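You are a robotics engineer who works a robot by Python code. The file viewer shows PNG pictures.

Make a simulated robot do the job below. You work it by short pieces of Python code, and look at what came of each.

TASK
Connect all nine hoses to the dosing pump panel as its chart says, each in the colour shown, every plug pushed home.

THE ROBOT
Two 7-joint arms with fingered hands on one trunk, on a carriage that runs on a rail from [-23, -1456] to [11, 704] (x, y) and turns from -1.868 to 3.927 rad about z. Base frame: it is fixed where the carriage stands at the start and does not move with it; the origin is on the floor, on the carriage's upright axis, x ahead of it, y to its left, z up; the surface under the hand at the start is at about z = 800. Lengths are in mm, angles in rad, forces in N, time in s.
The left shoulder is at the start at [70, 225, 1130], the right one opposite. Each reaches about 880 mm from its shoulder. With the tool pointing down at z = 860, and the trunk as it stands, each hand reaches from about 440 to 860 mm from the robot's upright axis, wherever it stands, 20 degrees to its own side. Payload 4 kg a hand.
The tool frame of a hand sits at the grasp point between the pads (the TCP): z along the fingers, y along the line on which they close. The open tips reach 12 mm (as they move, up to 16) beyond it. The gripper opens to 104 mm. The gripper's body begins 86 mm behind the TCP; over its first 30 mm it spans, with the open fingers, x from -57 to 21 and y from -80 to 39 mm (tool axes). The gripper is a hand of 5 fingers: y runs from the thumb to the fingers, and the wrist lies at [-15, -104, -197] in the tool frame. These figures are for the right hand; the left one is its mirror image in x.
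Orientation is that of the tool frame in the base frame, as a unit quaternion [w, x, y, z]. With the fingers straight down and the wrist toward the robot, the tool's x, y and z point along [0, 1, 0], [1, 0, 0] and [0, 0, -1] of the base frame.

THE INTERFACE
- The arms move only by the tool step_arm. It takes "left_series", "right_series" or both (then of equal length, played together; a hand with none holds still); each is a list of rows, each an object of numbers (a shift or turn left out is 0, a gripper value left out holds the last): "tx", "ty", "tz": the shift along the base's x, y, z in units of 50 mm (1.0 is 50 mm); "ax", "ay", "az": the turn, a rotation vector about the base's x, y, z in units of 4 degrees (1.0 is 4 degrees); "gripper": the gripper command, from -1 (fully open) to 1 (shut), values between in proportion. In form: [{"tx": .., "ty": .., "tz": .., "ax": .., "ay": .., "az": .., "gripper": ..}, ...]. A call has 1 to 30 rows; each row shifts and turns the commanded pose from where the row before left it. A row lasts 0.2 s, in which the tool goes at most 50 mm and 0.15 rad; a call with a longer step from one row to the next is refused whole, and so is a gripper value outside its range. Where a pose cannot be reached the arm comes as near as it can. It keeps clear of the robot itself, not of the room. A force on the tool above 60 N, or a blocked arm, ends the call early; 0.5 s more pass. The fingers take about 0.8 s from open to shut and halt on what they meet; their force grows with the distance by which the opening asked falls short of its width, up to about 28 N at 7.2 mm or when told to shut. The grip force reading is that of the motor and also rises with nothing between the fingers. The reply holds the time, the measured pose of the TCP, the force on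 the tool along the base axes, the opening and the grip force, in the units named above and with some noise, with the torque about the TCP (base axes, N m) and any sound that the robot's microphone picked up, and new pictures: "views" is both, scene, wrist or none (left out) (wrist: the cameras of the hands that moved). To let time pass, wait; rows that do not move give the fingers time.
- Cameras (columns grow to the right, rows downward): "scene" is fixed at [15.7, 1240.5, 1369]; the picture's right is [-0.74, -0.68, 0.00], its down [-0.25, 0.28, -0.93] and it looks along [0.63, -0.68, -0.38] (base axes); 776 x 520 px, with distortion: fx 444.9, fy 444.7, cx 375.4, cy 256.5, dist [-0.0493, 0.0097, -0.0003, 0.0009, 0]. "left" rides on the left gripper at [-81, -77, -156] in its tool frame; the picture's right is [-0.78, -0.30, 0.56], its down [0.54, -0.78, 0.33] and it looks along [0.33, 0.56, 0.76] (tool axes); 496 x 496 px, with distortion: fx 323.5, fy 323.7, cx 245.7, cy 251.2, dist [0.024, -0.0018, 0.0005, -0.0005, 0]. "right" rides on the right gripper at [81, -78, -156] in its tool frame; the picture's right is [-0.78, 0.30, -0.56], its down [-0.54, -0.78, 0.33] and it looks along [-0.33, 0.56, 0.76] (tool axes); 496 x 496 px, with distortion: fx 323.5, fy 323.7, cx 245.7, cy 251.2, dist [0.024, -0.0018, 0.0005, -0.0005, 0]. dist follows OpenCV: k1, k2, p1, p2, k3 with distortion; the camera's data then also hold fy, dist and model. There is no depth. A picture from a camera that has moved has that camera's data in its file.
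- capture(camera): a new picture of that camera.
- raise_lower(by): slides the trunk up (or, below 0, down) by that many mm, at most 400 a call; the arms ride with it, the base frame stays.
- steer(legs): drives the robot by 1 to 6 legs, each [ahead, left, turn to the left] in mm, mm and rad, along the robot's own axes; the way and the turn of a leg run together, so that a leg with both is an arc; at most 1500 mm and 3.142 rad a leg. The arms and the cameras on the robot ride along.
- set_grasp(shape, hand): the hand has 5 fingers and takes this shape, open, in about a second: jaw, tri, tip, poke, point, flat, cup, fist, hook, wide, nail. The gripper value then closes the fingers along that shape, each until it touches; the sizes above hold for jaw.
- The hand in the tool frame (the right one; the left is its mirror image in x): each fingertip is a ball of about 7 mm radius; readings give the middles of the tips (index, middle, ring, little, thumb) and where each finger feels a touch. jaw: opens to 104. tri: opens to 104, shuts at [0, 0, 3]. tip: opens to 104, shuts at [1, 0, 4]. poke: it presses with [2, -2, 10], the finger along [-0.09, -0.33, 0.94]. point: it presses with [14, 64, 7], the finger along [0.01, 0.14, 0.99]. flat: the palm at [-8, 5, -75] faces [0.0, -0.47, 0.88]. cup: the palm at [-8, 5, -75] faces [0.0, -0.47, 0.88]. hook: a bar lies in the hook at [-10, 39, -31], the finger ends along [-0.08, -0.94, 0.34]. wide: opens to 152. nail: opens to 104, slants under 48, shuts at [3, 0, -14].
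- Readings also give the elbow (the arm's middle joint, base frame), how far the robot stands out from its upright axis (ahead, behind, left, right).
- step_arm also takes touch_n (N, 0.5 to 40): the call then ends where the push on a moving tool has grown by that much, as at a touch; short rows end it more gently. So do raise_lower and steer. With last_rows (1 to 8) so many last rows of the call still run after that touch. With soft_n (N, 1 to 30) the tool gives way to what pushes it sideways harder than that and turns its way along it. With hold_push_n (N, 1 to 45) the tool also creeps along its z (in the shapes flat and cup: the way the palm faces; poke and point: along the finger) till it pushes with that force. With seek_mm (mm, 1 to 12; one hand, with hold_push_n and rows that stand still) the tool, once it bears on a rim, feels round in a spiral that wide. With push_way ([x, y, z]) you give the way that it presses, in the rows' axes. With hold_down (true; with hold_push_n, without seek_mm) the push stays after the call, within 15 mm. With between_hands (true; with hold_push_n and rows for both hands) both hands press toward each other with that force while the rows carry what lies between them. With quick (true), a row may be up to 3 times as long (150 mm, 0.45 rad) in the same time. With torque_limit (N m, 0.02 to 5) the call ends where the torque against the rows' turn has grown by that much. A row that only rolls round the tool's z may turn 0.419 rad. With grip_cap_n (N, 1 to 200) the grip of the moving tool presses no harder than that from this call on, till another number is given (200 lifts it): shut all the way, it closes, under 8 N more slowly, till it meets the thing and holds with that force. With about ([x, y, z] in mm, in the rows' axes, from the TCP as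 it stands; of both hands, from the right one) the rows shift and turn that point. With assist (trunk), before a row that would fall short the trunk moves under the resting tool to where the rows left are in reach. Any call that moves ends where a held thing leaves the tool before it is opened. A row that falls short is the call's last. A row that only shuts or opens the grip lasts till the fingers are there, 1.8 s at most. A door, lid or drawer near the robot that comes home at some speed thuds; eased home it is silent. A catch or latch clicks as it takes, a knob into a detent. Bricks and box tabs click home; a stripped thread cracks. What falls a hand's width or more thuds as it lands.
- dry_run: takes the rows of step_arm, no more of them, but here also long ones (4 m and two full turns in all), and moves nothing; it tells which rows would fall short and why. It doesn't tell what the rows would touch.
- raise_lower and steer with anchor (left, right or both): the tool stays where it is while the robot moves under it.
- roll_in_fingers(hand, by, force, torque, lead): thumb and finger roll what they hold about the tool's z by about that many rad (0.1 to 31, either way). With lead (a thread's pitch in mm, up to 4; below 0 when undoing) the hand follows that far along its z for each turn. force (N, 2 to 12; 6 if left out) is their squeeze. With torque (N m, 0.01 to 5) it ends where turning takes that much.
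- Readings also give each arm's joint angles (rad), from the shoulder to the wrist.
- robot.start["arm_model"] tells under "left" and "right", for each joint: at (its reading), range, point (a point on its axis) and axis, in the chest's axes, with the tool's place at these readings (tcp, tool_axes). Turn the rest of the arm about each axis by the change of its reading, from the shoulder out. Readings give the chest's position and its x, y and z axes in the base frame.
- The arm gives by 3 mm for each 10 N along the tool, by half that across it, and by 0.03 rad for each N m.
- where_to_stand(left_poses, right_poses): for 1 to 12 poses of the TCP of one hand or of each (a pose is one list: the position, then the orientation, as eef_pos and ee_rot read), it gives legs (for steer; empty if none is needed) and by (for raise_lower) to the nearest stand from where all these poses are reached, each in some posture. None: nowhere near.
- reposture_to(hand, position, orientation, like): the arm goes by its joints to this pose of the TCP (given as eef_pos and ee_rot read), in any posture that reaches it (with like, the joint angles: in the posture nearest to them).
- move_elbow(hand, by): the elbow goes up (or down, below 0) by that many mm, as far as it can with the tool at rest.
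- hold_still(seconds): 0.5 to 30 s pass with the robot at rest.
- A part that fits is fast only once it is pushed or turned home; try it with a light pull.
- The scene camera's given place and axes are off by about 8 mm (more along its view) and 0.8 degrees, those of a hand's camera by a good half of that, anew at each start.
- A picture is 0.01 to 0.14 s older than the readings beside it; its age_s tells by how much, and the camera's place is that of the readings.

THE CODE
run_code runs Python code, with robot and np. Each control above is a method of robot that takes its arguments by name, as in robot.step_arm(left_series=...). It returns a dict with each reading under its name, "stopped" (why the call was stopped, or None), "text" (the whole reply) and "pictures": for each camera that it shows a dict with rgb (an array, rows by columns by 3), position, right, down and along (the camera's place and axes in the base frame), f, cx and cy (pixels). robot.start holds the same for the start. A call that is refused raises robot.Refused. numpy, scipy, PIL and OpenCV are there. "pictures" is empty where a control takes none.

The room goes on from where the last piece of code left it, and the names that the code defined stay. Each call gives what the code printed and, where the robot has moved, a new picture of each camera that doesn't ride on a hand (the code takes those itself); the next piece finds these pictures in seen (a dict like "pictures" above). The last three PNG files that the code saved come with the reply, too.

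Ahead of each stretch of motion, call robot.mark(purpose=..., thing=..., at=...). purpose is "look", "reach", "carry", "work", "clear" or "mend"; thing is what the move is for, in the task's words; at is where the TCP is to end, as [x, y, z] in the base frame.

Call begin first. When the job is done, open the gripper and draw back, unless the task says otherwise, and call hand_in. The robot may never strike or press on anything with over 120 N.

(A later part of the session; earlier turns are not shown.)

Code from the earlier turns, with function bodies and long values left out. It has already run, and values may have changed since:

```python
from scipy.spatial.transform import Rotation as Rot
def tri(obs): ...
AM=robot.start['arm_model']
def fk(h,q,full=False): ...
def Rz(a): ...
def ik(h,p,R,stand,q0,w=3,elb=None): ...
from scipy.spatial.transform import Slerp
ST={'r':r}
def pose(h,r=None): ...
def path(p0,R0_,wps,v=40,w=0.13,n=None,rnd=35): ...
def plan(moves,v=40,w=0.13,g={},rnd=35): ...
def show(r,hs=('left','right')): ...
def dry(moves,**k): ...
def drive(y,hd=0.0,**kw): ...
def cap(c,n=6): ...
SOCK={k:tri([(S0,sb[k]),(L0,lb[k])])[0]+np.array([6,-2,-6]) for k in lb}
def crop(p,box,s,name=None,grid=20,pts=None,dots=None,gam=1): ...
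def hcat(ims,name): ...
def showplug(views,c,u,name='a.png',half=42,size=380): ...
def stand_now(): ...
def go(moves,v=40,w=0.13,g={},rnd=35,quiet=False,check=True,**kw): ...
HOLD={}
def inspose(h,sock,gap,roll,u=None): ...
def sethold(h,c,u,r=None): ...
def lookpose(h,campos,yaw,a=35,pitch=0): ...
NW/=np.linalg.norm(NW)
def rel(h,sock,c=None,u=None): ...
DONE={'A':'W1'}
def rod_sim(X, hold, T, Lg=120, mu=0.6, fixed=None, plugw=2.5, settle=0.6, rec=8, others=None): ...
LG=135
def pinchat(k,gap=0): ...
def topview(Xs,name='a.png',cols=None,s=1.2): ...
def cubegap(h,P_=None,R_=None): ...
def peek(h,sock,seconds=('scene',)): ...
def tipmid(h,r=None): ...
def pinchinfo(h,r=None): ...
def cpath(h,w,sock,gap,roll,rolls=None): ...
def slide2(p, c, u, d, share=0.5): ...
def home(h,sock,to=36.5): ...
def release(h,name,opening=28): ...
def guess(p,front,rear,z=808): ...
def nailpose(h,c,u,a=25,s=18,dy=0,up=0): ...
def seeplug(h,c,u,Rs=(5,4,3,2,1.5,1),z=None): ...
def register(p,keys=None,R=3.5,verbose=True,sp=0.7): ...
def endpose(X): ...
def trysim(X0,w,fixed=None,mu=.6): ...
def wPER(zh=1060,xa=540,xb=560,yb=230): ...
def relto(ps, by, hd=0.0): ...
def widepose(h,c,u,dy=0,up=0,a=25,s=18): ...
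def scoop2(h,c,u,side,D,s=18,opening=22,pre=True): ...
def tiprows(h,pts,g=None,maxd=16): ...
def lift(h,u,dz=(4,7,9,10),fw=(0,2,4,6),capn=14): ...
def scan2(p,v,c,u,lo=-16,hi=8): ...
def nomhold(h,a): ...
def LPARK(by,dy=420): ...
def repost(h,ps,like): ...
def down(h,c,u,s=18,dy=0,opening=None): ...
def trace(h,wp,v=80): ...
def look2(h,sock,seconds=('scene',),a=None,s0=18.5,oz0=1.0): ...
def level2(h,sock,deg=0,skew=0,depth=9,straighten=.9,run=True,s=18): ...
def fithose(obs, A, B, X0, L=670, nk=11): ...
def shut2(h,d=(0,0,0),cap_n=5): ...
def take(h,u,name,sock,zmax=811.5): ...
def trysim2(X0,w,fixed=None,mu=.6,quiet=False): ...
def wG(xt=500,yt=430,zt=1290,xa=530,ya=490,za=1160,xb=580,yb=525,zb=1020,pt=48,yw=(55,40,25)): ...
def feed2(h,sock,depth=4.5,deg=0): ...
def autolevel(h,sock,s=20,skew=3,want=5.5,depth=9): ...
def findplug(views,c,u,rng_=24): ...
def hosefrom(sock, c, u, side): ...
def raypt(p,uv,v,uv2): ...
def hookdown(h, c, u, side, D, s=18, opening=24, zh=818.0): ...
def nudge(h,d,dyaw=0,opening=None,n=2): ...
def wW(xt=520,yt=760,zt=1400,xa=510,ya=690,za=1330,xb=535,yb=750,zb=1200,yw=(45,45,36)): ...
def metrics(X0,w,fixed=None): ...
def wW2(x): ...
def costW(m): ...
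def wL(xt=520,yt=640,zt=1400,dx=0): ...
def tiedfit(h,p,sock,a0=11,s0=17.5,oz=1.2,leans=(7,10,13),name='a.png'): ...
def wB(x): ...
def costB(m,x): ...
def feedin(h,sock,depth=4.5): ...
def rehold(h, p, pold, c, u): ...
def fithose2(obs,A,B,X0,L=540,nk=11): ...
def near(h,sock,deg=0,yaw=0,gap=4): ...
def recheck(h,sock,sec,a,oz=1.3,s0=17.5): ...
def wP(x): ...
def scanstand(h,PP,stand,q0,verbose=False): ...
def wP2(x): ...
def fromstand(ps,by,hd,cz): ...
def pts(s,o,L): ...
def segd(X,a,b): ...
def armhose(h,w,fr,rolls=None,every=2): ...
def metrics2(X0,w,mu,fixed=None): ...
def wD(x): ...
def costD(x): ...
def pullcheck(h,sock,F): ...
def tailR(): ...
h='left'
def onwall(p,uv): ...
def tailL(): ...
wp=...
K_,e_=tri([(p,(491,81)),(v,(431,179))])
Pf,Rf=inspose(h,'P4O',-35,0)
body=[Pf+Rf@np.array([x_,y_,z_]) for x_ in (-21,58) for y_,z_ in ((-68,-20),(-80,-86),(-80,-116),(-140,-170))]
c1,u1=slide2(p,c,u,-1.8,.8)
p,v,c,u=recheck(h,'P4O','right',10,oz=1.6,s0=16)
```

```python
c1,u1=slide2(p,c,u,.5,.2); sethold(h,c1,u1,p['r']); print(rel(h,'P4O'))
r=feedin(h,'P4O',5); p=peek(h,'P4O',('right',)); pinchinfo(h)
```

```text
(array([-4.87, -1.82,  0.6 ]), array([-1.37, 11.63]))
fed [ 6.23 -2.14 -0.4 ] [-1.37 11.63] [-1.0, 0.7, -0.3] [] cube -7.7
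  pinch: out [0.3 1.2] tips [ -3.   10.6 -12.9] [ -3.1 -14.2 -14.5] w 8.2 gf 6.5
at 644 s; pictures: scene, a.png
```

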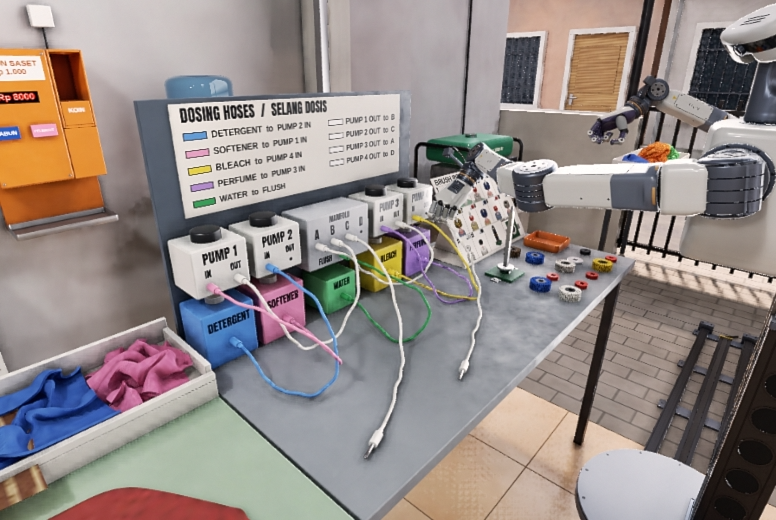

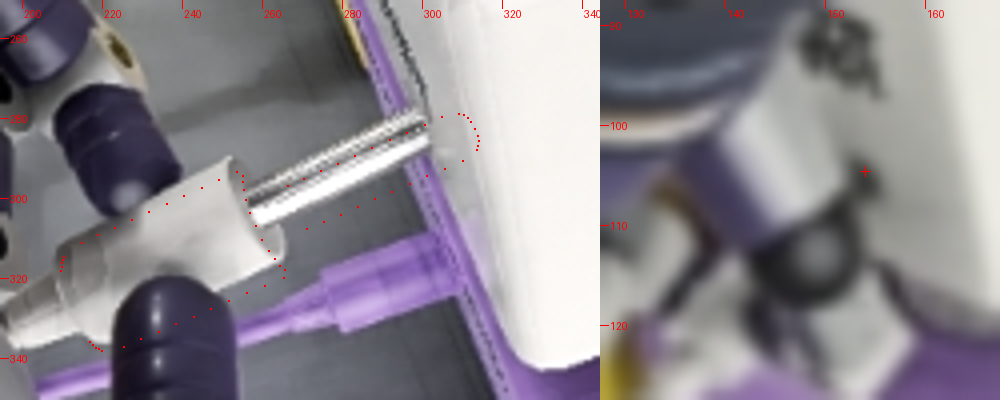

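```python
level2(h,'P4O',2,0,s=16.5); o=pinchinfo(h)
if o is not None and o<2.6: print(home(h,'P4O'))
p=peek(h,'P4O',('right','scene'))
```

```text
cube along [np.float64(-7.7), np.float64(-6.5), np.float64(-5.3), np.float64(-4.0), np.float64(-2.8)] at 35: -28.8 lat [0.01 0.94 8.75]
level [9.52 0.08 1.21] [0.03 0.94] [0.0, -0.1, -1.2] cube -4.1 []
  pinch: out [1.  1.4] tips [ -3.   10.6 -12.9] [ -2.  -12.9 -15. ] w 8.1 gf 6.3
  pinch: out [1.  1.4] tips [ -3.   10.6 -12.9] [ -2.  -12.9 -15. ] w 8.1 gf 6.3
  pinch: out [4.3 2.7] tips [ -4.6   9.3 -13.8] [ -2.3 -12.7 -14.9] w 7.0 gf 23.8
half [21.   -0.55  1.35] [-5.2, -1.4, -1.0] []
  pinch: out [1.7 3.1] tips [ -2.7   9.7 -12.7] [ -1.6 -12.9 -15.6] w 7.0 gf 23.7
push [33.88 -1.46  0.12] [-9.27, 0.08, -0.28] ['heard: snap']
pull [29.92 -1.41 -0.05] [7.36, -0.55, -0.34] []
True
at 649 s; pictures: scene, a.png
```

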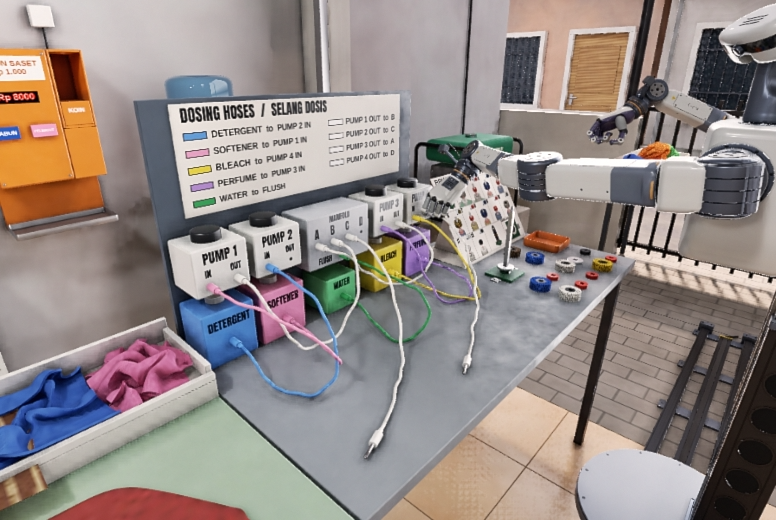

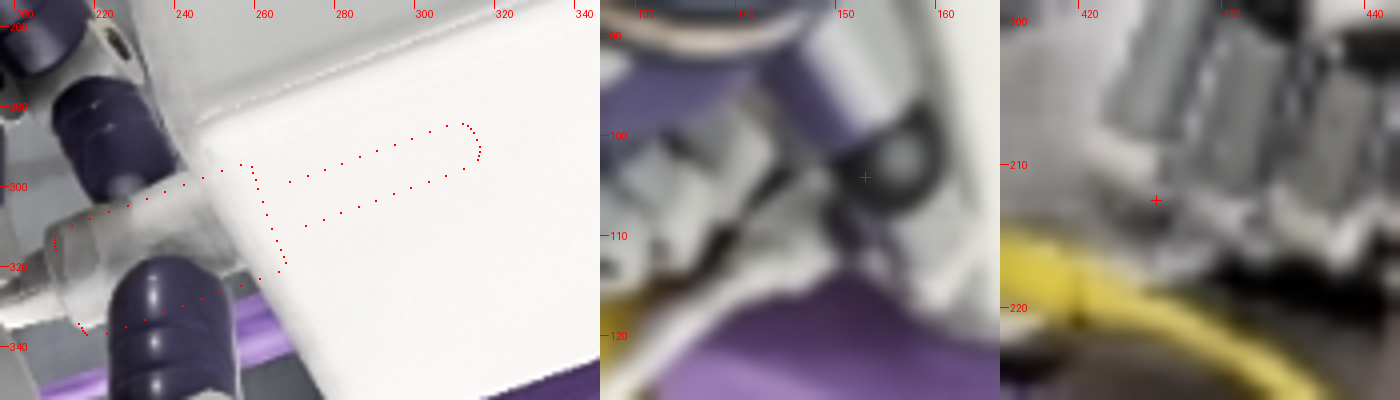

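```python
DONE['P4O']='W4'
v=register(cap('scene',12),verbose=False)
c4,u4=guess(v,(466.5,366),(469,356)); res=findplug([v],c4,u4,12); c4,u4=res[0],res[1]; y4=np.degrees(np.arctan2(u4[1],u4[0])); print(c4,y4)
c3,u3=guess(v,(372.5,446),(379.5,432)); res=findplug([v],c3,u3,12); c3,u3=res[0],res[1]; y3=np.degrees(np.arctan2(u3[1],u3[0])); print(c3,y3)
hcat(showplug([v],c4,u4,None)+showplug([v],c3,u3,None),'a.png')
def lifted(sock,c,u):
    X=hosefrom(sock,c,u,0); return rod_sim(X,lambda t:(c+t*np.array([0,0,28]),u),.3,LG,.6,fixed=(SOCK[sock],NW))[0]
X4=lifted('P4O',c4,u4); X3=lifted('C',c3,u3)
eD_=[([683,470,1017],0,5),(pinchat('D',41),0,0),(pinchat('D',0),0,0)]; e2=[([686,692,1008],0,5),(pinchat('P2O',41),0,0),(pinchat('P2O',0),0,0)]
w4=[(X4[0]-18*u4,y4,1),([430,520,920],y4-10,12),([500,500,1040],72,19),([595,480,1060],28,13)]+eD_
w3=[(X3[0]-18*u3,y3,1),([415,805,920],y3-10,12),([500,765,1040],72,19),([595,715,1060],28,13)]+e2
Xa,fa=trysim2(X4,w4,(SOCK['P4O'],NW)); Xb,fb=trysim2(X3,w3,(SOCK['C'],NW)); topview([fa[0],fa[14],Xa,fb[0],fb[14],Xb],'b.png')
HOLD['right']=nomhold('right',22)
PP4=[nailpose('right',c4,u4,25,18,0,0)]+cpath('right',w4[:-2],'D',-34,22,rolls=[0,0,5,14,22]); PP4=path(*PP4[0],PP4[1:],v=90,w=.3)
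PP3=[nailpose('right',c3,u3,25,18,0,0)]+cpath('right',w3[:-2],'P2O',-34,12,rolls=[0,0,5,10,12]); PP3=path(*PP3[0],PP3[1:],v=90,w=.3)
qb=[1.6,.2,-2.2,2.,-2.5,1.5,-.2]; qa=[.2,.1,-1.,1.9,-.4,-1.5,1.5]
for nm,PP,sts in (('D',PP4,((200,.3),(250,.3),(320,.3),(400,.3),(200,.6),(280,.6),(350,0),(450,0))),('P2O',PP3,((470,.6),(550,.6),(520,.3),(600,.3),(680,.3),(620,0),(700,0)))):
  for cz in (1200,1140):
    for by,hd in sts:
        o=[]
        for q0 in (qb,qa):
            mm,ee,out=scanstand('right',PP,(by,hd,cz),q0); j=int(np.argmin([x[2] for x in out])); o.append('m %.2f e %.0f j%d/%d elb0 %s'%(mm,ee,j,len(out),out[0][3][3].round().tolist()))
        print(nm,cz,by,hd,' | '.join(o))
```

```text
[402.29 544.29 808.  ] 112.73497568619744
[394.91 838.48 808.  ] 114.2776638931943
(array([774., 197., 986.]), -1) yaw max 7.4 end 3.2 | pitch max 37.7 end -32.1 [2. 2. 1. 4. 6. 3. 3.] [-18. -22. -26. -28. -37. -36. -32.] minx 468 end x 774..774 y max 197
(array([779., 518., 996.]), -1) yaw max 9.9 end -9.5 | pitch max 38.0 end -32.8 [  2.  -1.  -4.  -5.  -4.  -8. -10.] [-21. -24. -26. -27. -26. -30. -33.] minx 465 end x 779..779 y max 518
D 1200 200 0.3 m 0.00 e 53 j8/11 elb0 [433.0, 108.0, 1064.0] | m 0.00 e 53 j8/11 elb0 [363.0, 82.0, 955.0]
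D 1200 250 0.3 m 0.04 e 30 j9/11 elb0 [441.0, 107.0, 1053.0] | m 0.03 e 30 j9/11 elb0 [352.0, 83.0, 937.0]
D 1200 320 0.3 m 0.00 e 1 j0/11 elb0 [466.0, 138.0, 1106.0] | m 0.02 e 1 j7/11 elb0 [327.0, 86.0, 919.0]
D 1200 400 0.3 m 0.00 e 7 j0/11 elb0 [357.0, 83.0, 970.0] | m 0.00 e 0 j8/11 elb0 [295.0, 90.0, 920.0]
D 1200 200 0.6 m 0.04 e 4 j0/11 elb0 [496.0, 139.0, 1078.0] | m 0.00 e 4 j7/11 elb0 [383.0, 87.0, 922.0]
D 1200 280 0.6 m 0.00 e 5 j0/11 elb0 [513.0, 240.0, 1191.0] | m 0.00 e 0 j6/11 elb0 [352.0, 88.0, 904.0]
D 1200 350 0 m 0.00 e 40 j9/11 elb0 [353.0, 85.0, 1008.0] | m 0.00 e 40 j9/11 elb0 [285.0, 90.0, 934.0]
D 1200 450 0 m 0.03 e 5 j10/11 elb0 [289.0, 88.0, 973.0] | m 0.02 e 5 j10/11 elb0 [241.0, 104.0, 929.0]
D 1140 200 0.3 m 0.00 e 53 j8/11 elb0 [450.0, 109.0, 1047.0] | m 0.00 e 53 j8/11 elb0 [396.0, 87.0, 933.0]
D 1140 250 0.3 m 0.04 e 31 j9/11 elb0 [459.0, 110.0, 1039.0] | m 0.03 e 31 j9/11 elb0 [393.0, 89.0, 916.0]
D 1140 320 0.3 m 0.09 e 2 j10/11 elb0 [452.0, 102.0, 1011.0] | m 0.01 e 2 j7/11 elb0 [378.0, 90.0, 901.0]
D 1140 400 0.3 m 0.06 e 0 j0/11 elb0 [405.0, 87.0, 964.0] | m 0.00 e 0 j8/11 elb0 [352.0, 89.0, 902.0]
D 1140 200 0.6 m 0.09 e 5 j10/11 elb0 [509.0, 140.0, 1059.0] | m 0.00 e 5 j7/11 elb0 [430.0, 99.0, 903.0]
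D 1140 280 0.6 m 0.05 e 0 j0/11 elb0 [511.0, 131.0, 1026.0] | m 0.00 e 4 j6/11 elb0 [416.0, 99.0, 888.0]
D 1140 350 0 m 0.00 e 40 j10/11 elb0 [382.0, 85.0, 998.0] | m 0.00 e 40 j9/11 elb0 [327.0, 87.0, 914.0]
D 1140 450 0 m 0.03 e 6 j10/11 elb0 [328.0, 83.0, 961.0] | m 0.02 e 6 j10/11 elb0 [288.0, 94.0, 909.0]
P2O 1200 470 0.6 m 0.07 e 0 j0/11 elb0 [490.0, 432.0, 1081.0] | m 0.00 e 0 j6/11 elb0 [391.0, 380.0, 931.0]
P2O 1200 550 0.6 m 0.00 e 1 j0/11 elb0 [507.0, 526.0, 1187.0] | m 0.00 e 6 j6/11 elb0 [362.0, 381.0, 907.0]
P2O 1200 520 0.3 m 0.06 e 26 j9/11 elb0 [437.0, 401.0, 1055.0] | m 0.04 e 26 j7/11 elb0 [358.0, 376.0, 944.0]
P2O 1200 600 0.3 m 0.00 e 0 j0/11 elb0 [445.0, 402.0, 1051.0] | m 0.00 e 0 j7/11 elb0 [332.0, 379.0, 921.0]
P2O 1200 680 0.3 m 0.00 e 7 j0/11 elb0 [377.0, 377.0, 983.0] | m 0.00 e 0 j8/11 elb0 [300.0, 382.0, 918.0]
P2O 1200 620 0 m 0.00 e 36 j9/11 elb0 [359.0, 378.0, 1012.0] | m 0.00 e 36 j10/11 elb0 [292.0, 381.0, 938.0]
P2O 1200 700 0 m 0.02 e 9 j10/11 elb0 [318.0, 377.0, 982.0] | m 0.02 e 9 j10/11 elb0 [260.0, 389.0, 927.0]
P2O 1140 470 0.6 m 0.17 e 0 j10/11 elb0 [503.0, 432.0, 1062.0] | m 0.00 e 0 j7/11 elb0 [432.0, 392.0, 911.0]
P2O 1140 550 0.6 m 0.08 e 0 j0/11 elb0 [512.0, 429.0, 1033.0] | m 0.00 e 7 j6/11 elb0 [422.0, 393.0, 891.0]
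P2O 1140 520 0.3 m 0.06 e 25 j9/11 elb0 [455.0, 403.0, 1041.0] | m 0.05 e 25 j9/11 elb0 [395.0, 382.0, 923.0]
P2O 1140 600 0.3 m 0.12 e 0 j0/11 elb0 [454.0, 397.0, 1013.0] | m 0.01 e 0 j7/11 elb0 [382.0, 383.0, 903.0]
P2O 1140 680 0.3 m 0.06 e 0 j0/11 elb0 [413.0, 382.0, 967.0] | m 0.02 e 0 j8/11 elb0 [356.0, 382.0, 900.0]
P2O 1140 620 0 m 0.00 e 35 j9/11 elb0 [386.0, 379.0, 1002.0] | m 0.00 e 35 j10/11 elb0 [333.0, 379.0, 918.0]
P2O 1140 700 0 m 0.02 e 9 j10/11 elb0 [354.0, 375.0, 973.0] | m 0.02 e 9 j10/11 elb0 [306.0, 383.0, 907.0]
at 649 s; pictures: a.png, b.png
```

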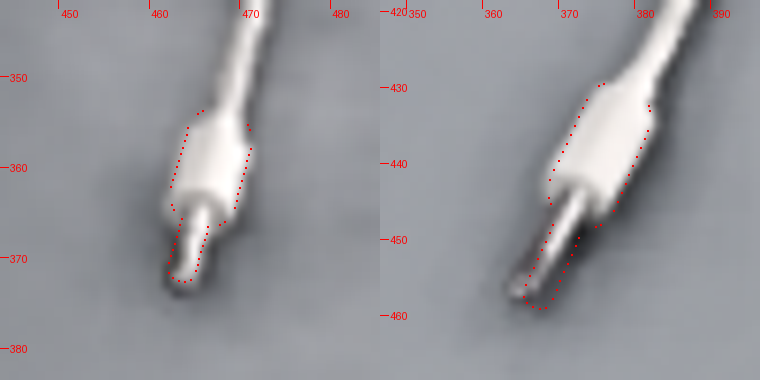

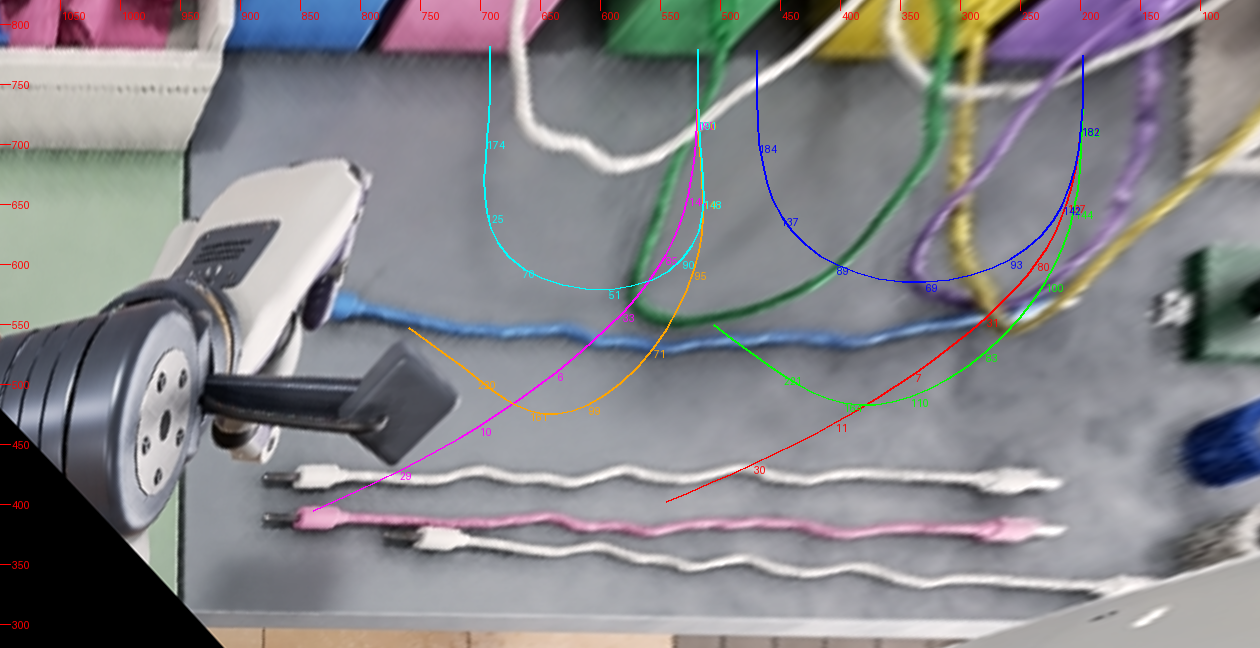

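```python
for nm,PP,bys in (('D',PP4,(200,240,280,320,360)),('P2O',PP3,(440,480,520,560,600))):
  for cz in (1110,1070):
    for hd in (.45,.6,.75):
        o=[]
        for by in bys:
            mm,ee,out=scanstand('right',PP,(by,hd,cz),qb); j=int(np.argmin([x[2] for x in out])); o.append('%d: m %.2f e %.0f j%d q4 %.1f'%(by,mm,ee,j,out[-1][0][3]))
        print(nm,cz,hd,' | '.join(o))
```

```text
D 1110 0.45 200: m 0.09 e 31 j10 q4 0.1 | 240: m 0.09 e 13 j10 q4 0.1 | 280: m 0.18 e 0 j0 q4 0.4 | 320: m 0.13 e 0 j0 q4 0.7 | 360: m 0.09 e 0 j0 q4 0.9
D 1110 0.6 200: m 0.09 e 7 j10 q4 0.1 | 240: m 0.18 e 0 j0 q4 0.6 | 280: m 0.13 e 0 j0 q4 0.8 | 320: m 0.07 e 0 j0 q4 1.0 | 360: m 0.00 e 1 j2 q4 1.1
D 1110 0.75 200: m 0.19 e 0 j0 q4 0.7 | 240: m 0.13 e 0 j0 q4 0.9 | 280: m 0.07 e 0 j0 q4 1.1 | 320: m 0.00 e 5 j2 q4 1.2 | 360: m 0.00 e 29 j0 q4 1.3
D 1070 0.45 200: m 0.09 e 34 j10 q4 0.1 | 240: m 0.09 e 17 j10 q4 0.1 | 280: m 0.15 e 0 j10 q4 0.2 | 320: m 0.20 e 0 j2 q4 0.7 | 360: m 0.10 e 0 j2 q4 0.9
D 1070 0.6 200: m 0.09 e 11 j10 q4 0.1 | 240: m 0.29 e 0 j10 q4 0.5 | 280: m 0.19 e 0 j2 q4 0.8 | 320: m 0.08 e 0 j2 q4 1.0 | 360: m 0.00 e 4 j2 q4 1.1
D 1070 0.75 200: m 0.27 e 0 j10 q4 0.6 | 240: m 0.19 e 0 j2 q4 0.8 | 280: m 0.08 e 0 j2 q4 1.0 | 320: m 0.00 e 7 j2 q4 1.2 | 360: m 0.00 e 30 j0 q4 1.3
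P2O 1110 0.45 440: m 0.09 e 38 j10 q4 0.1 | 480: m 0.09 e 20 j10 q4 0.1 | 520: m 0.09 e 3 j10 q4 0.1 | 560: m 0.19 e 0 j0 q4 0.6 | 600: m 0.15 e 0 j0 q4 0.8
P2O 1110 0.6 440: m 0.09 e 14 j10 q4 0.1 | 480: m 0.25 e 0 j9 q4 0.4 | 520: m 0.20 e 0 j0 q4 0.7 | 560: m 0.14 e 0 j0 q4 0.9 | 600: m 0.08 e 0 j2 q4 1.1
P2O 1110 0.75 440: m 0.23 e 0 j9 q4 0.5 | 480: m 0.21 e 0 j0 q4 0.8 | 520: m 0.15 e 0 j0 q4 1.0 | 560: m 0.07 e 0 j2 q4 1.2 | 600: m 0.00 e 10 j2 q4 1.3
P2O 1070 0.45 440: m 0.09 e 41 j10 q4 0.1 | 480: m 0.09 e 23 j10 q4 0.1 | 520: m 0.09 e 6 j10 q4 0.1 | 560: m 0.24 e 0 j10 q4 0.5 | 600: m 0.19 e 0 j2 q4 0.8
P2O 1070 0.6 440: m 0.09 e 17 j10 q4 0.1 | 480: m 0.16 e 0 j10 q4 0.2 | 520: m 0.22 e 0 j10 q4 0.7 | 560: m 0.18 e 0 j2 q4 0.9 | 600: m 0.07 e 0 j2 q4 1.1
P2O 1070 0.75 440: m 0.18 e 0 j10 q4 0.4 | 480: m 0.20 e 0 j10 q4 0.8 | 520: m 0.18 e 0 j2 q4 1.0 | 560: m 0.06 e 0 j2 q4 1.1 | 600: m 0.00 e 11 j2 q4 1.2
at 649 s; pictures: none, as the robot has not moved
```

```python
POLE=np.array([[564,57,z] for z in np.linspace(820,1016,15)]); BR=np.array([[360,80,826],[440,85,826.]])
def clear(pts,X): return min(segd(X,pts[1],pts[3]),segd(X,pts[3],pts[5]))
def nullspace(h,ps,stand,q0,n=14,stepq=.16):
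    by,hd,cz=stand; C=Rz(hd); c=np.array([5,by,cz]); pc=C.T@(ps[0]-c); Rc=C.T@ps[1]; rg=np.array(AM[h]['range']); out=[]
    def res(q): P,Q=fk(h,q); return np.r_[P-pc,200*Rot.from_matrix(Q@Rc.T).as_rotvec()]
    q00=ik(h,*ps,stand,np.array(q0))[0]
    for sg in (1,-1):
        q=q00.copy(); nv=None
        for i in range(n):
            J=np.array([(res(q+1e-4*e)-res(q))/1e-4 for e in np.eye(7)]).T; n_=np.linalg.svd(J)[2][-1]; n_*=np.sign(n_@nv) if nv is not None else sg*np.sign(n_[0]); nv=n_
            if i or sg>0: out.append((sg*i,q.copy(),np.min(np.r_[q-rg[:,0],rg[:,1]-q]),fk(h,q,True)[2]@C.T+c))
            q=q+stepq*n_
            for _ in range(3): q=q-np.linalg.pinv(J)@res(q)
    return sorted(out,key=lambda t:t[0])
for st in ((235,.65,1100),(280,.55,1090),(310,.45,1080)):
    print(st)
    for i,q,m_,pt in nullspace('right',PP4[0],st,qb,9,.2):
        if m_>-.05: print('  ',i,q.round(2),'m %.2f'%m_,'elb',pt[3].round(),'pole %.0f brush %.0f'%(clear(pt,POLE),clear(pt,BR)))
```

```text
(235, 0.65, 1100)
   -6 [ 0.7   0.47 -1.07  2.09 -2.87  1.49 -1.53] m -0.01 elb [447. 113. 869.] pole 130 brush 52
   -5 [ 0.81  0.52 -1.18  2.09 -2.83  1.46 -1.43] m 0.03 elb [468. 113. 895.] pole 111 brush 80
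   -4 [ 0.92  0.55 -1.3   2.09 -2.79  1.42 -1.33] m 0.08 elb [487. 116. 922.] pole 97 brush 111
   -3 [ 1.03  0.57 -1.43  2.09 -2.75  1.39 -1.23] m 0.11 elb [502. 120. 949.] pole 89 brush 142
   -2 [ 1.14  0.58 -1.55  2.09 -2.72  1.35 -1.14] m 0.15 elb [513. 127. 978.] pole 86 brush 173
   -1 [ 1.26  0.57 -1.67  2.09 -2.69  1.3  -1.04] m 0.18 elb [ 522.  135. 1006.] pole 88 brush 202
   0 [ 1.37  0.56 -1.8   2.09 -2.66  1.26 -0.95] m 0.20 elb [ 528.  145. 1036.] pole 97 brush 229
   1 [ 1.48  0.53 -1.92  2.09 -2.64  1.21 -0.85] m 0.22 elb [ 531.  157. 1066.] pole 116 brush 255
   2 [ 1.59  0.49 -2.04  2.09 -2.62  1.16 -0.75] m 0.24 elb [ 530.  170. 1096.] pole 143 brush 277
   3 [ 1.69  0.44 -2.15  2.09 -2.61  1.1  -0.65] m 0.25 elb [ 525.  186. 1126.] pole 174 brush 291
   4 [ 1.78  0.37 -2.26  2.09 -2.61  1.04 -0.53] m 0.26 elb [ 516.  203. 1155.] pole 206 brush 302
   5 [ 1.87  0.3  -2.35  2.09 -2.61  0.98 -0.42] m 0.21 elb [ 503.  222. 1183.] pole 238 brush 311
   6 [ 1.95  0.22 -2.45  2.09 -2.62  0.92 -0.29] m 0.12 elb [ 486.  241. 1208.] pole 268 brush 316
   7 [ 2.01  0.13 -2.53  2.09 -2.64  0.87 -0.16] m 0.04 elb [ 466.  261. 1231.] pole 295 brush 319
   8 [ 2.07  0.04 -2.61  2.09 -2.67  0.81 -0.03] m -0.04 elb [ 443.  281. 1249.] pole 318 brush 319
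(280, 0.55, 1090)
   -7 [ 0.57  0.4  -0.93  2.16 -2.9   1.53 -1.73] m -0.04 elb [399. 118. 828.] pole 176 brush 50
   -6 [ 0.67  0.46 -1.04  2.16 -2.85  1.5  -1.62] m 0.01 elb [425. 113. 851.] pole 150 brush 41
   -5 [ 0.77  0.51 -1.15  2.16 -2.81  1.47 -1.52] m 0.05 elb [448. 111. 877.] pole 128 brush 57
   -4 [ 0.88  0.55 -1.27  2.16 -2.77  1.43 -1.42] m 0.09 elb [467. 111. 904.] pole 111 brush 86
   -3 [ 0.99  0.57 -1.39  2.16 -2.74  1.39 -1.32] m 0.13 elb [483. 113. 931.] pole 98 brush 117
   -2 [ 1.11  0.58 -1.51  2.16 -2.71  1.35 -1.22] m 0.16 elb [497. 118. 960.] pole 90 brush 149
   -1 [ 1.23  0.58 -1.63  2.16 -2.68  1.3  -1.13] m 0.18 elb [508. 124. 989.] pole 88 brush 180
   0 [ 1.34  0.57 -1.75  2.16 -2.66  1.26 -1.03] m 0.20 elb [ 515.  133. 1019.] pole 90 brush 210
   1 [ 1.45  0.55 -1.87  2.16 -2.64  1.21 -0.93] m 0.22 elb [ 520.  143. 1049.] pole 102 brush 238
   2 [ 1.56  0.51 -1.99  2.16 -2.63  1.16 -0.83] m 0.23 elb [ 521.  156. 1080.] pole 125 brush 264
   3 [ 1.67  0.46 -2.1   2.16 -2.62  1.1  -0.73] m 0.24 elb [ 519.  171. 1111.] pole 155 brush 282
   4 [ 1.77  0.41 -2.21  2.16 -2.62  1.05 -0.61] m 0.24 elb [ 513.  188. 1141.] pole 188 brush 296
   5 [ 1.86  0.34 -2.31  2.16 -2.63  0.99 -0.5 ] m 0.23 elb [ 503.  207. 1170.] pole 222 brush 307
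   6 [ 1.94  0.26 -2.4   2.16 -2.65  0.93 -0.37] m 0.17 elb [ 489.  227. 1196.] pole 256 brush 315
   7 [ 2.01  0.17 -2.48  2.16 -2.67  0.88 -0.24] m 0.08 elb [ 472.  248. 1220.] pole 286 brush 320
   8 [ 2.08  0.08 -2.55  2.16 -2.71  0.83 -0.1 ] m 0.01 elb [ 452.  269. 1240.] pole 313 brush 321
(310, 0.45, 1080)
   -7 [ 0.56  0.36 -0.92  2.18 -2.87  1.54 -1.82] m -0.01 elb [376. 123. 813.] pole 199 brush 44
   -6 [ 0.66  0.42 -1.02  2.18 -2.82  1.51 -1.71] m 0.04 elb [402. 115. 836.] pole 172 brush 49
   -5 [ 0.77  0.47 -1.13  2.18 -2.78  1.47 -1.6 ] m 0.09 elb [426. 109. 862.] pole 148 brush 46
   -4 [ 0.88  0.51 -1.25  2.18 -2.74  1.43 -1.5 ] m 0.12 elb [446. 107. 889.] pole 128 brush 67
   -3 [ 0.99  0.54 -1.36  2.18 -2.7   1.39 -1.4 ] m 0.16 elb [464. 107. 917.] pole 112 brush 97
   -2 [ 1.1   0.55 -1.48  2.18 -2.68  1.34 -1.3 ] m 0.19 elb [478. 109. 947.] pole 101 brush 129
   -1 [ 1.22  0.56 -1.6   2.18 -2.65  1.29 -1.2 ] m 0.21 elb [490. 114. 977.] pole 94 brush 161
   0 [ 1.34  0.55 -1.72  2.18 -2.63  1.24 -1.11] m 0.23 elb [ 498.  121. 1007.] pole 92 brush 193
   1 [ 1.45  0.53 -1.84  2.18 -2.62  1.19 -1.01] m 0.24 elb [ 504.  130. 1038.] pole 97 brush 223
   2 [ 1.56  0.49 -1.96  2.18 -2.61  1.13 -0.91] m 0.25 elb [ 506.  142. 1070.] pole 116 brush 251
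   3 [ 1.67  0.45 -2.07  2.18 -2.61  1.08 -0.8 ] m 0.26 elb [ 505.  156. 1101.] pole 143 brush 274
   4 [ 1.77  0.39 -2.17  2.18 -2.61  1.02 -0.69] m 0.25 elb [ 501.  172. 1132.] pole 175 brush 290
   5 [ 1.86  0.33 -2.27  2.18 -2.62  0.96 -0.57] m 0.24 elb [ 492.  191. 1161.] pole 210 brush 303
   6 [ 1.95  0.25 -2.36  2.18 -2.64  0.91 -0.44] m 0.21 elb [ 480.  211. 1189.] pole 246 brush 313
   7 [ 2.02  0.17 -2.44  2.18 -2.68  0.85 -0.31] m 0.13 elb [ 465.  232. 1213.] pole 279 brush 320
   8 [ 2.09  0.09 -2.51  2.18 -2.72  0.8  -0.17] m 0.06 elb [ 447.  254. 1234.] pole 309 brush 324
at 649 s; pictures: none, as the robot has not moved
```

```python
h='left'; LK=lookpose('left',[185,1045,1085],-17,35,22); LKn=fromstand(LK,500,.65,1110); print(LK[0].round(),LKn[0].round())
P_,R_=pose(h); up=-R_[:,2]; Rm=Slerp([0,1],Rot.from_matrix([R_,LKn[1]]))(.25).as_matrix()
def tailL():
    P_,R_=pose(h); return [(P_+25*up-4*NW,None),(P_+60*up-55*NW,None),(np.array([620,225,1070.]),Rm),LKn]
t_=robot.dry_run(**plan({h:tailL()},rnd=20,w=.145))['text']; print(t_[:200]); assert 'every row' in t_
wp=release(h,'white hose',22); r=go({h:tailL()},rnd=20,w=.145)
e=np.array(r['left_elbow']); print('elbow after',(Rz(.655)@(e-[5,80,0])+[5,500,-90]).round())
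```

```text
[309. 983. 952.] [ 537.  281. 1040.]
every row is in reach
left fingertips at the last pose, as now bent (base frame): [[541.0, 281.0, 1056.0], [558.0, 320.0, 1080.0], [571.0, 331.0, 1075.0], [582.0, 338.0, 1072.0], [529.0, 299.0, 1049.0
left [ 537.8  279.1 1039.9] F [ 0.5 -0.1 -0.2] w 22.1 gf 0.1 q [ 1.15  1.03 -1.12  1.49  2.46 -1.13 -0.7 ] elb [ 252.  587. 1128.]
  | left joints allow a turn about the tool's z of: [1.222, -3.665]
  err [ 1.09 -1.6  -0.59] 0.37
elbow after [-108. 1052. 1038.]
at 655 s; pictures: scene
```

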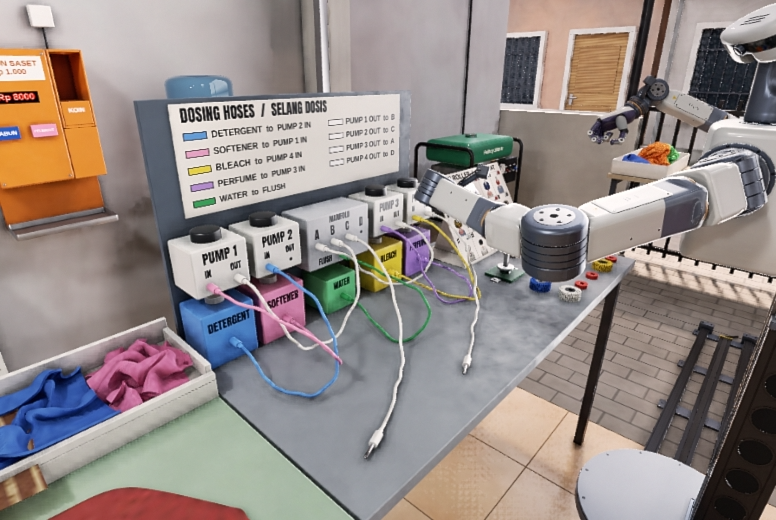

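```python
h='right'; robot.mark(purpose="reach",thing="white hose",at=[409,528,817])
r=drive(240,.65)
if not r['stopped']: r=robot.raise_lower(by=-90); ST['r']=r; show(r,('left','right')); print(r['chest position'])
pR=register(cap('right',4)); pL=register(cap('left',4)); hcat([crop(pL,(0,0,496,496),1.5,None,50),crop(pR,(0,0,496,496),1.5,None,50)],'a.png')
res=findplug([pR,pL],c4,u4,6); c,u=res[0],res[1]; print(c,np.degrees(np.arctan2(u[1],u[0]))); showplug([pR,pL],c,u,'b.png')
tg=nailpose(h,c,u,25,18.5,0,24); wp=[(tg[0]+[25,-50,130],tg[1]),tg]; dry({h:wp}); trace(h,wp)
```

```text
[[51.73843348265719, 154.0321846401862, 0.655]] [3.5, 235.1, 0.658]
left [304.1 724.5 950.6] F [0.4 0.2 0. ] w 22.1 gf 0.1 q [ 1.15  1.03 -1.12  1.49  2.46 -1.13 -0.69] elb [-113.  790. 1036.]
right [ 525.5  252.4 1085.3] F [ 0.7 -0.1 -0.8] w 22.5 gf 0.0 q [ 2.17  1.59 -1.74  2.01 -1.02  1.19 -2.74] elb [ 412. -159. 1113.]
[4.1, 236.0, 1107.4]
  reg right {'D': [0.1, -0.0], 'P2O': [-0.1, -0.0]} [-0.63  0.4  -0.57 -0.25  0.48 -0.21]
  reg left {'D': [0.0, 0.1], 'P2O': [-0.0, -0.1]} [-0.12  0.07 -0.62 -0.82  0.84  0.21]
[400.95 549.26 808.01] 113.28434737115698
13 rows: every row is in reach
right fingertips at the last pose, as now bent (base frame): [[426.0, 541.0, 829.0], [415.0, 509.0, 855.0], [419.0, 492.0, 855.0], [423.0, 479.0, 857.0], [391.0, 525.0, 831.0]]
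[ 513.  284. 1067.] [ 0.51  1.43 -0.03  2.12 -1.26  1.22 -2.49] e 0.0 m 0.39 elb [ 437. -140. 1074.] wr [ 536.  126. 1223.]
[ 488.  347. 1030.] [ 1.4   1.39 -1.07  2.28 -1.57  1.06 -2.08] e 0.0 m 0.24 elb [ 463. -114. 1104.] wr [ 485.  194. 1193.]
[463. 410. 993.] [ 1.55  1.15 -1.35  2.35 -1.96  1.14 -1.61] e 0.0 m 0.17 elb [ 507.  -43. 1109.] wr [ 435.  265. 1161.]
[438. 471. 954.] [ 1.66  0.86 -1.59  2.31 -2.21  1.27 -1.21] e 0.0 m 0.21 elb [ 535.   53. 1127.] wr [ 388.  338. 1127.]
[421. 508. 892.] [ 1.57  0.69 -1.71  2.23 -2.41  1.29 -1.04] e 0.0 m 0.28 elb [ 538.  111. 1104.] wr [ 365.  378. 1065.]
[412. 527. 842.] [ 1.46  0.6  -1.76  2.16 -2.55  1.28 -0.98] e 0.0 m 0.31 elb [ 535.  137. 1071.] wr [ 356.  397. 1016.]
[407. 536. 818.] [ 1.41  0.56 -1.79  2.11 -2.62  1.26 -0.96] e 0.0 m 0.25 elb [ 531.  150. 1056.] wr [351. 407. 991.]
at 659 s; pictures: scene, a.png, b.png
```

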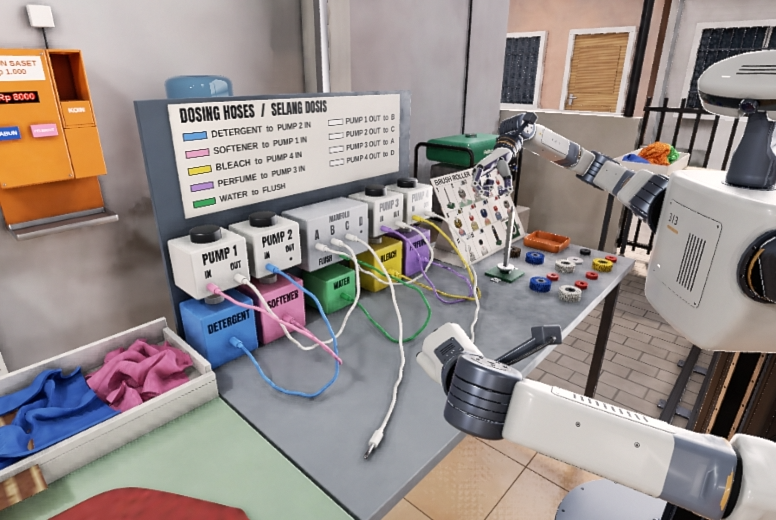

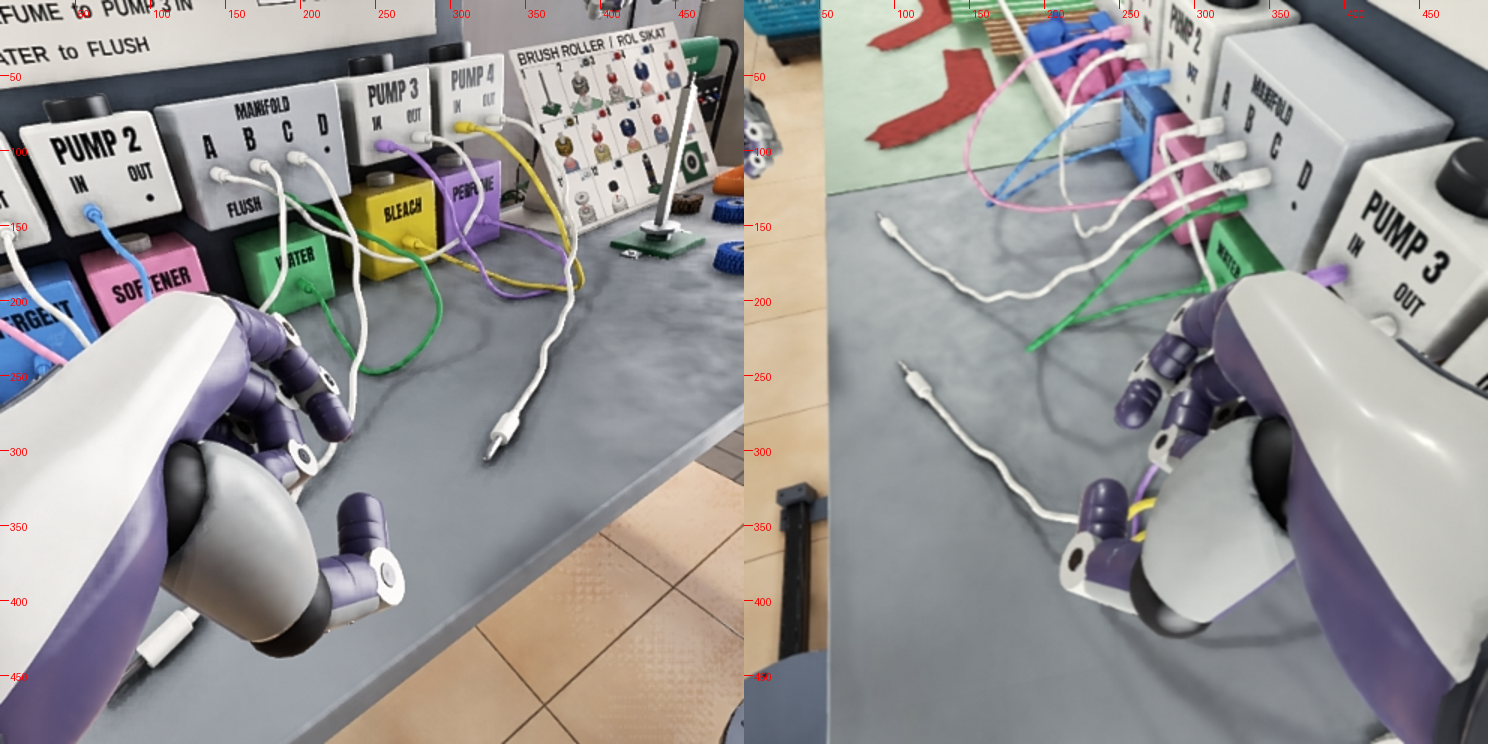

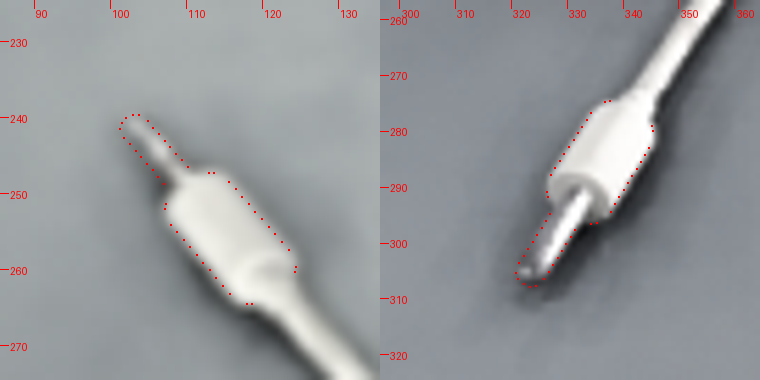

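```python
def minnorm(h,wp,v=20,w=.07):
    by,hd,cz=stand_now(); C=Rz(hd); c0=np.array([5,by,cz]); q=np.array(ST['r'][h+'_joint angles']); out=[]; rg=np.array(AM[h]['range'])
    for P_,R_ in path(*pose(h),wp,v=v,w=w):
        pc=C.T@(P_-c0); Rc=C.T@R_
        def res(q): P,Q=fk(h,q); return np.r_[P-pc,200*Rot.from_matrix(Q@Rc.T).as_rotvec()]
        for _ in range(3):
            J=np.array([(res(q+1e-4*e)-res(q))/1e-4 for e in np.eye(7)]).T; q=q-np.linalg.pinv(J)@res(q)
        pt=fk(h,q,True)[2]@C.T+c0; out.append((P_,q.copy(),np.min(np.r_[q-rg[:,0],rg[:,1]-q]),pt))
    return out
for wp in ([(tg[0]+[25,-50,130],tg[1]),tg],[(tg[0]+[15,-10,210],tg[1]),tg]):
    o=minnorm(h,wp); print('min pole %.0f'%min(clear(x[3],POLE) for x in o),'min m %.2f'%min(x[2] for x in o))
    for x in o[::3]+o[-1:]: print('  ',x[0].round(),x[1].round(2),x[3][3].round(),'%.0f'%clear(x[3],POLE))
```

```text
min pole 149 min m 0.17
   [ 526.  252. 1085.] [ 2.17  1.6  -1.73  2.01 -1.02  1.19 -2.73] [ 415. -162. 1111.] 193
   [ 509.  293. 1061.] [ 2.14  1.54 -1.76  2.15 -1.2   1.05 -2.49] [ 426. -152. 1120.] 184
   [ 490.  342. 1033.] [ 2.1   1.42 -1.81  2.27 -1.49  0.94 -2.13] [ 451. -125. 1138.] 179
   [ 471.  390. 1004.] [ 2.05  1.24 -1.86  2.33 -1.81  0.93 -1.69] [ 484.  -76. 1162.] 177
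   [451. 439. 976.] [ 1.98  1.   -1.88  2.34 -2.07  1.02 -1.29] [ 514.   -3. 1182.] 174
   [433. 483. 942.] [ 1.9   0.77 -1.89  2.29 -2.23  1.15 -1.02] [ 529.   76. 1184.] 172
   [421. 508. 892.] [ 1.77  0.64 -1.94  2.23 -2.39  1.17 -0.9 ] [ 534.  122. 1157.] 159
   [411. 529. 837.] [ 1.65  0.54 -1.98  2.15 -2.54  1.17 -0.81] [ 533.  158. 1122.] 149
   [407. 536. 818.] [ 1.6   0.51 -2.    2.11 -2.58  1.17 -0.79] [ 532.  169. 1109.] 149
min pole 167 min m 0.25
   [ 526.  252. 1085.] [ 2.17  1.6  -1.73  2.01 -1.02  1.19 -2.73] [ 415. -162. 1111.] 193
   [ 508.  298. 1076.] [ 2.16  1.51 -1.75  2.13 -1.19  1.07 -2.47] [ 432. -146. 1126.] 192
   [ 488.  353. 1064.] [ 2.15  1.36 -1.78  2.22 -1.43  0.99 -2.11] [ 460. -112. 1153.] 195
   [ 467.  408. 1053.] [ 2.14  1.15 -1.81  2.26 -1.67  0.99 -1.71] [ 489.  -57. 1187.] 201
   [ 446.  463. 1041.] [ 2.12  0.91 -1.82  2.24 -1.84  1.06 -1.37] [ 508.   17. 1221.] 214
   [ 427.  513. 1025.] [ 2.09  0.67 -1.83  2.17 -1.94  1.15 -1.12] [ 511.   94. 1241.] 230
   [419. 529. 978.] [ 2.    0.59 -1.89  2.17 -2.09  1.16 -0.98] [ 517.  128. 1225.] 223
   [414. 532. 918.] [ 1.88  0.55 -1.96  2.18 -2.28  1.15 -0.87] [ 524.  147. 1192.] 201
   [410. 534. 858.] [ 1.75  0.51 -2.02  2.15 -2.46  1.14 -0.78] [ 529.  166. 1155.] 180
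   [407. 536. 818.] [ 1.66  0.48 -2.06  2.11 -2.57  1.14 -0.73] [ 529.  177. 1127.] 167
   [407. 536. 818.] [ 1.66  0.48 -2.06  2.11 -2.57  1.14 -0.73] [ 529.  177. 1127.] 167
at 659 s; pictures: none, as the robot has not moved
```

```python
r=go({h:[(tg[0]+[15,-10,210],tg[1]),(tg[0]+[5,-3,80],tg[1])]},g={h:24}); e=np.array(r['right_elbow']); print('elbow to pole',np.linalg.norm(POLE-e,axis=1).min())
if np.linalg.norm(POLE-e,axis=1).min()>150:
    r=go({h:[tg]},v=30); c,u,p=seeplug(h,c,u); print(tipmid(h))
```

```text
right [411.5 533.1 894.5] F [ 0.6  0.4 -1.4] w 23.9 gf 0.1 q [ 1.83  0.54 -1.98  2.17 -2.34  1.15 -0.84] elb [ 527.  155. 1174.]
  | right joints allow a turn about the tool's z of: [6.283, -2.618]
  err [-0.61 -0.31 -3.16] 0.28
elbow to pole 189.49232174418037
right [408.4 537.4 818.9] F [ 0.1 -0.9  1. ] w 23.9 gf 0.0 q [ 1.65  0.5  -2.04  2.11 -2.58  1.14 -0.75] elb [ 531.  173. 1122.]
  | right joints allow a turn about the tool's z of: [4.712, -2.618]
  err [1.29 0.99 1.24] 0.45
plug [401.3  549.66 808.  ] [-0.4   0.92  0.  ] yaw 113.8 [0.57] [57] tips [429.42 541.67 831.83] [392.13 525.13 833.02]
[410.77 533.4  832.43]
at 664 s; pictures: scene, a.png
```

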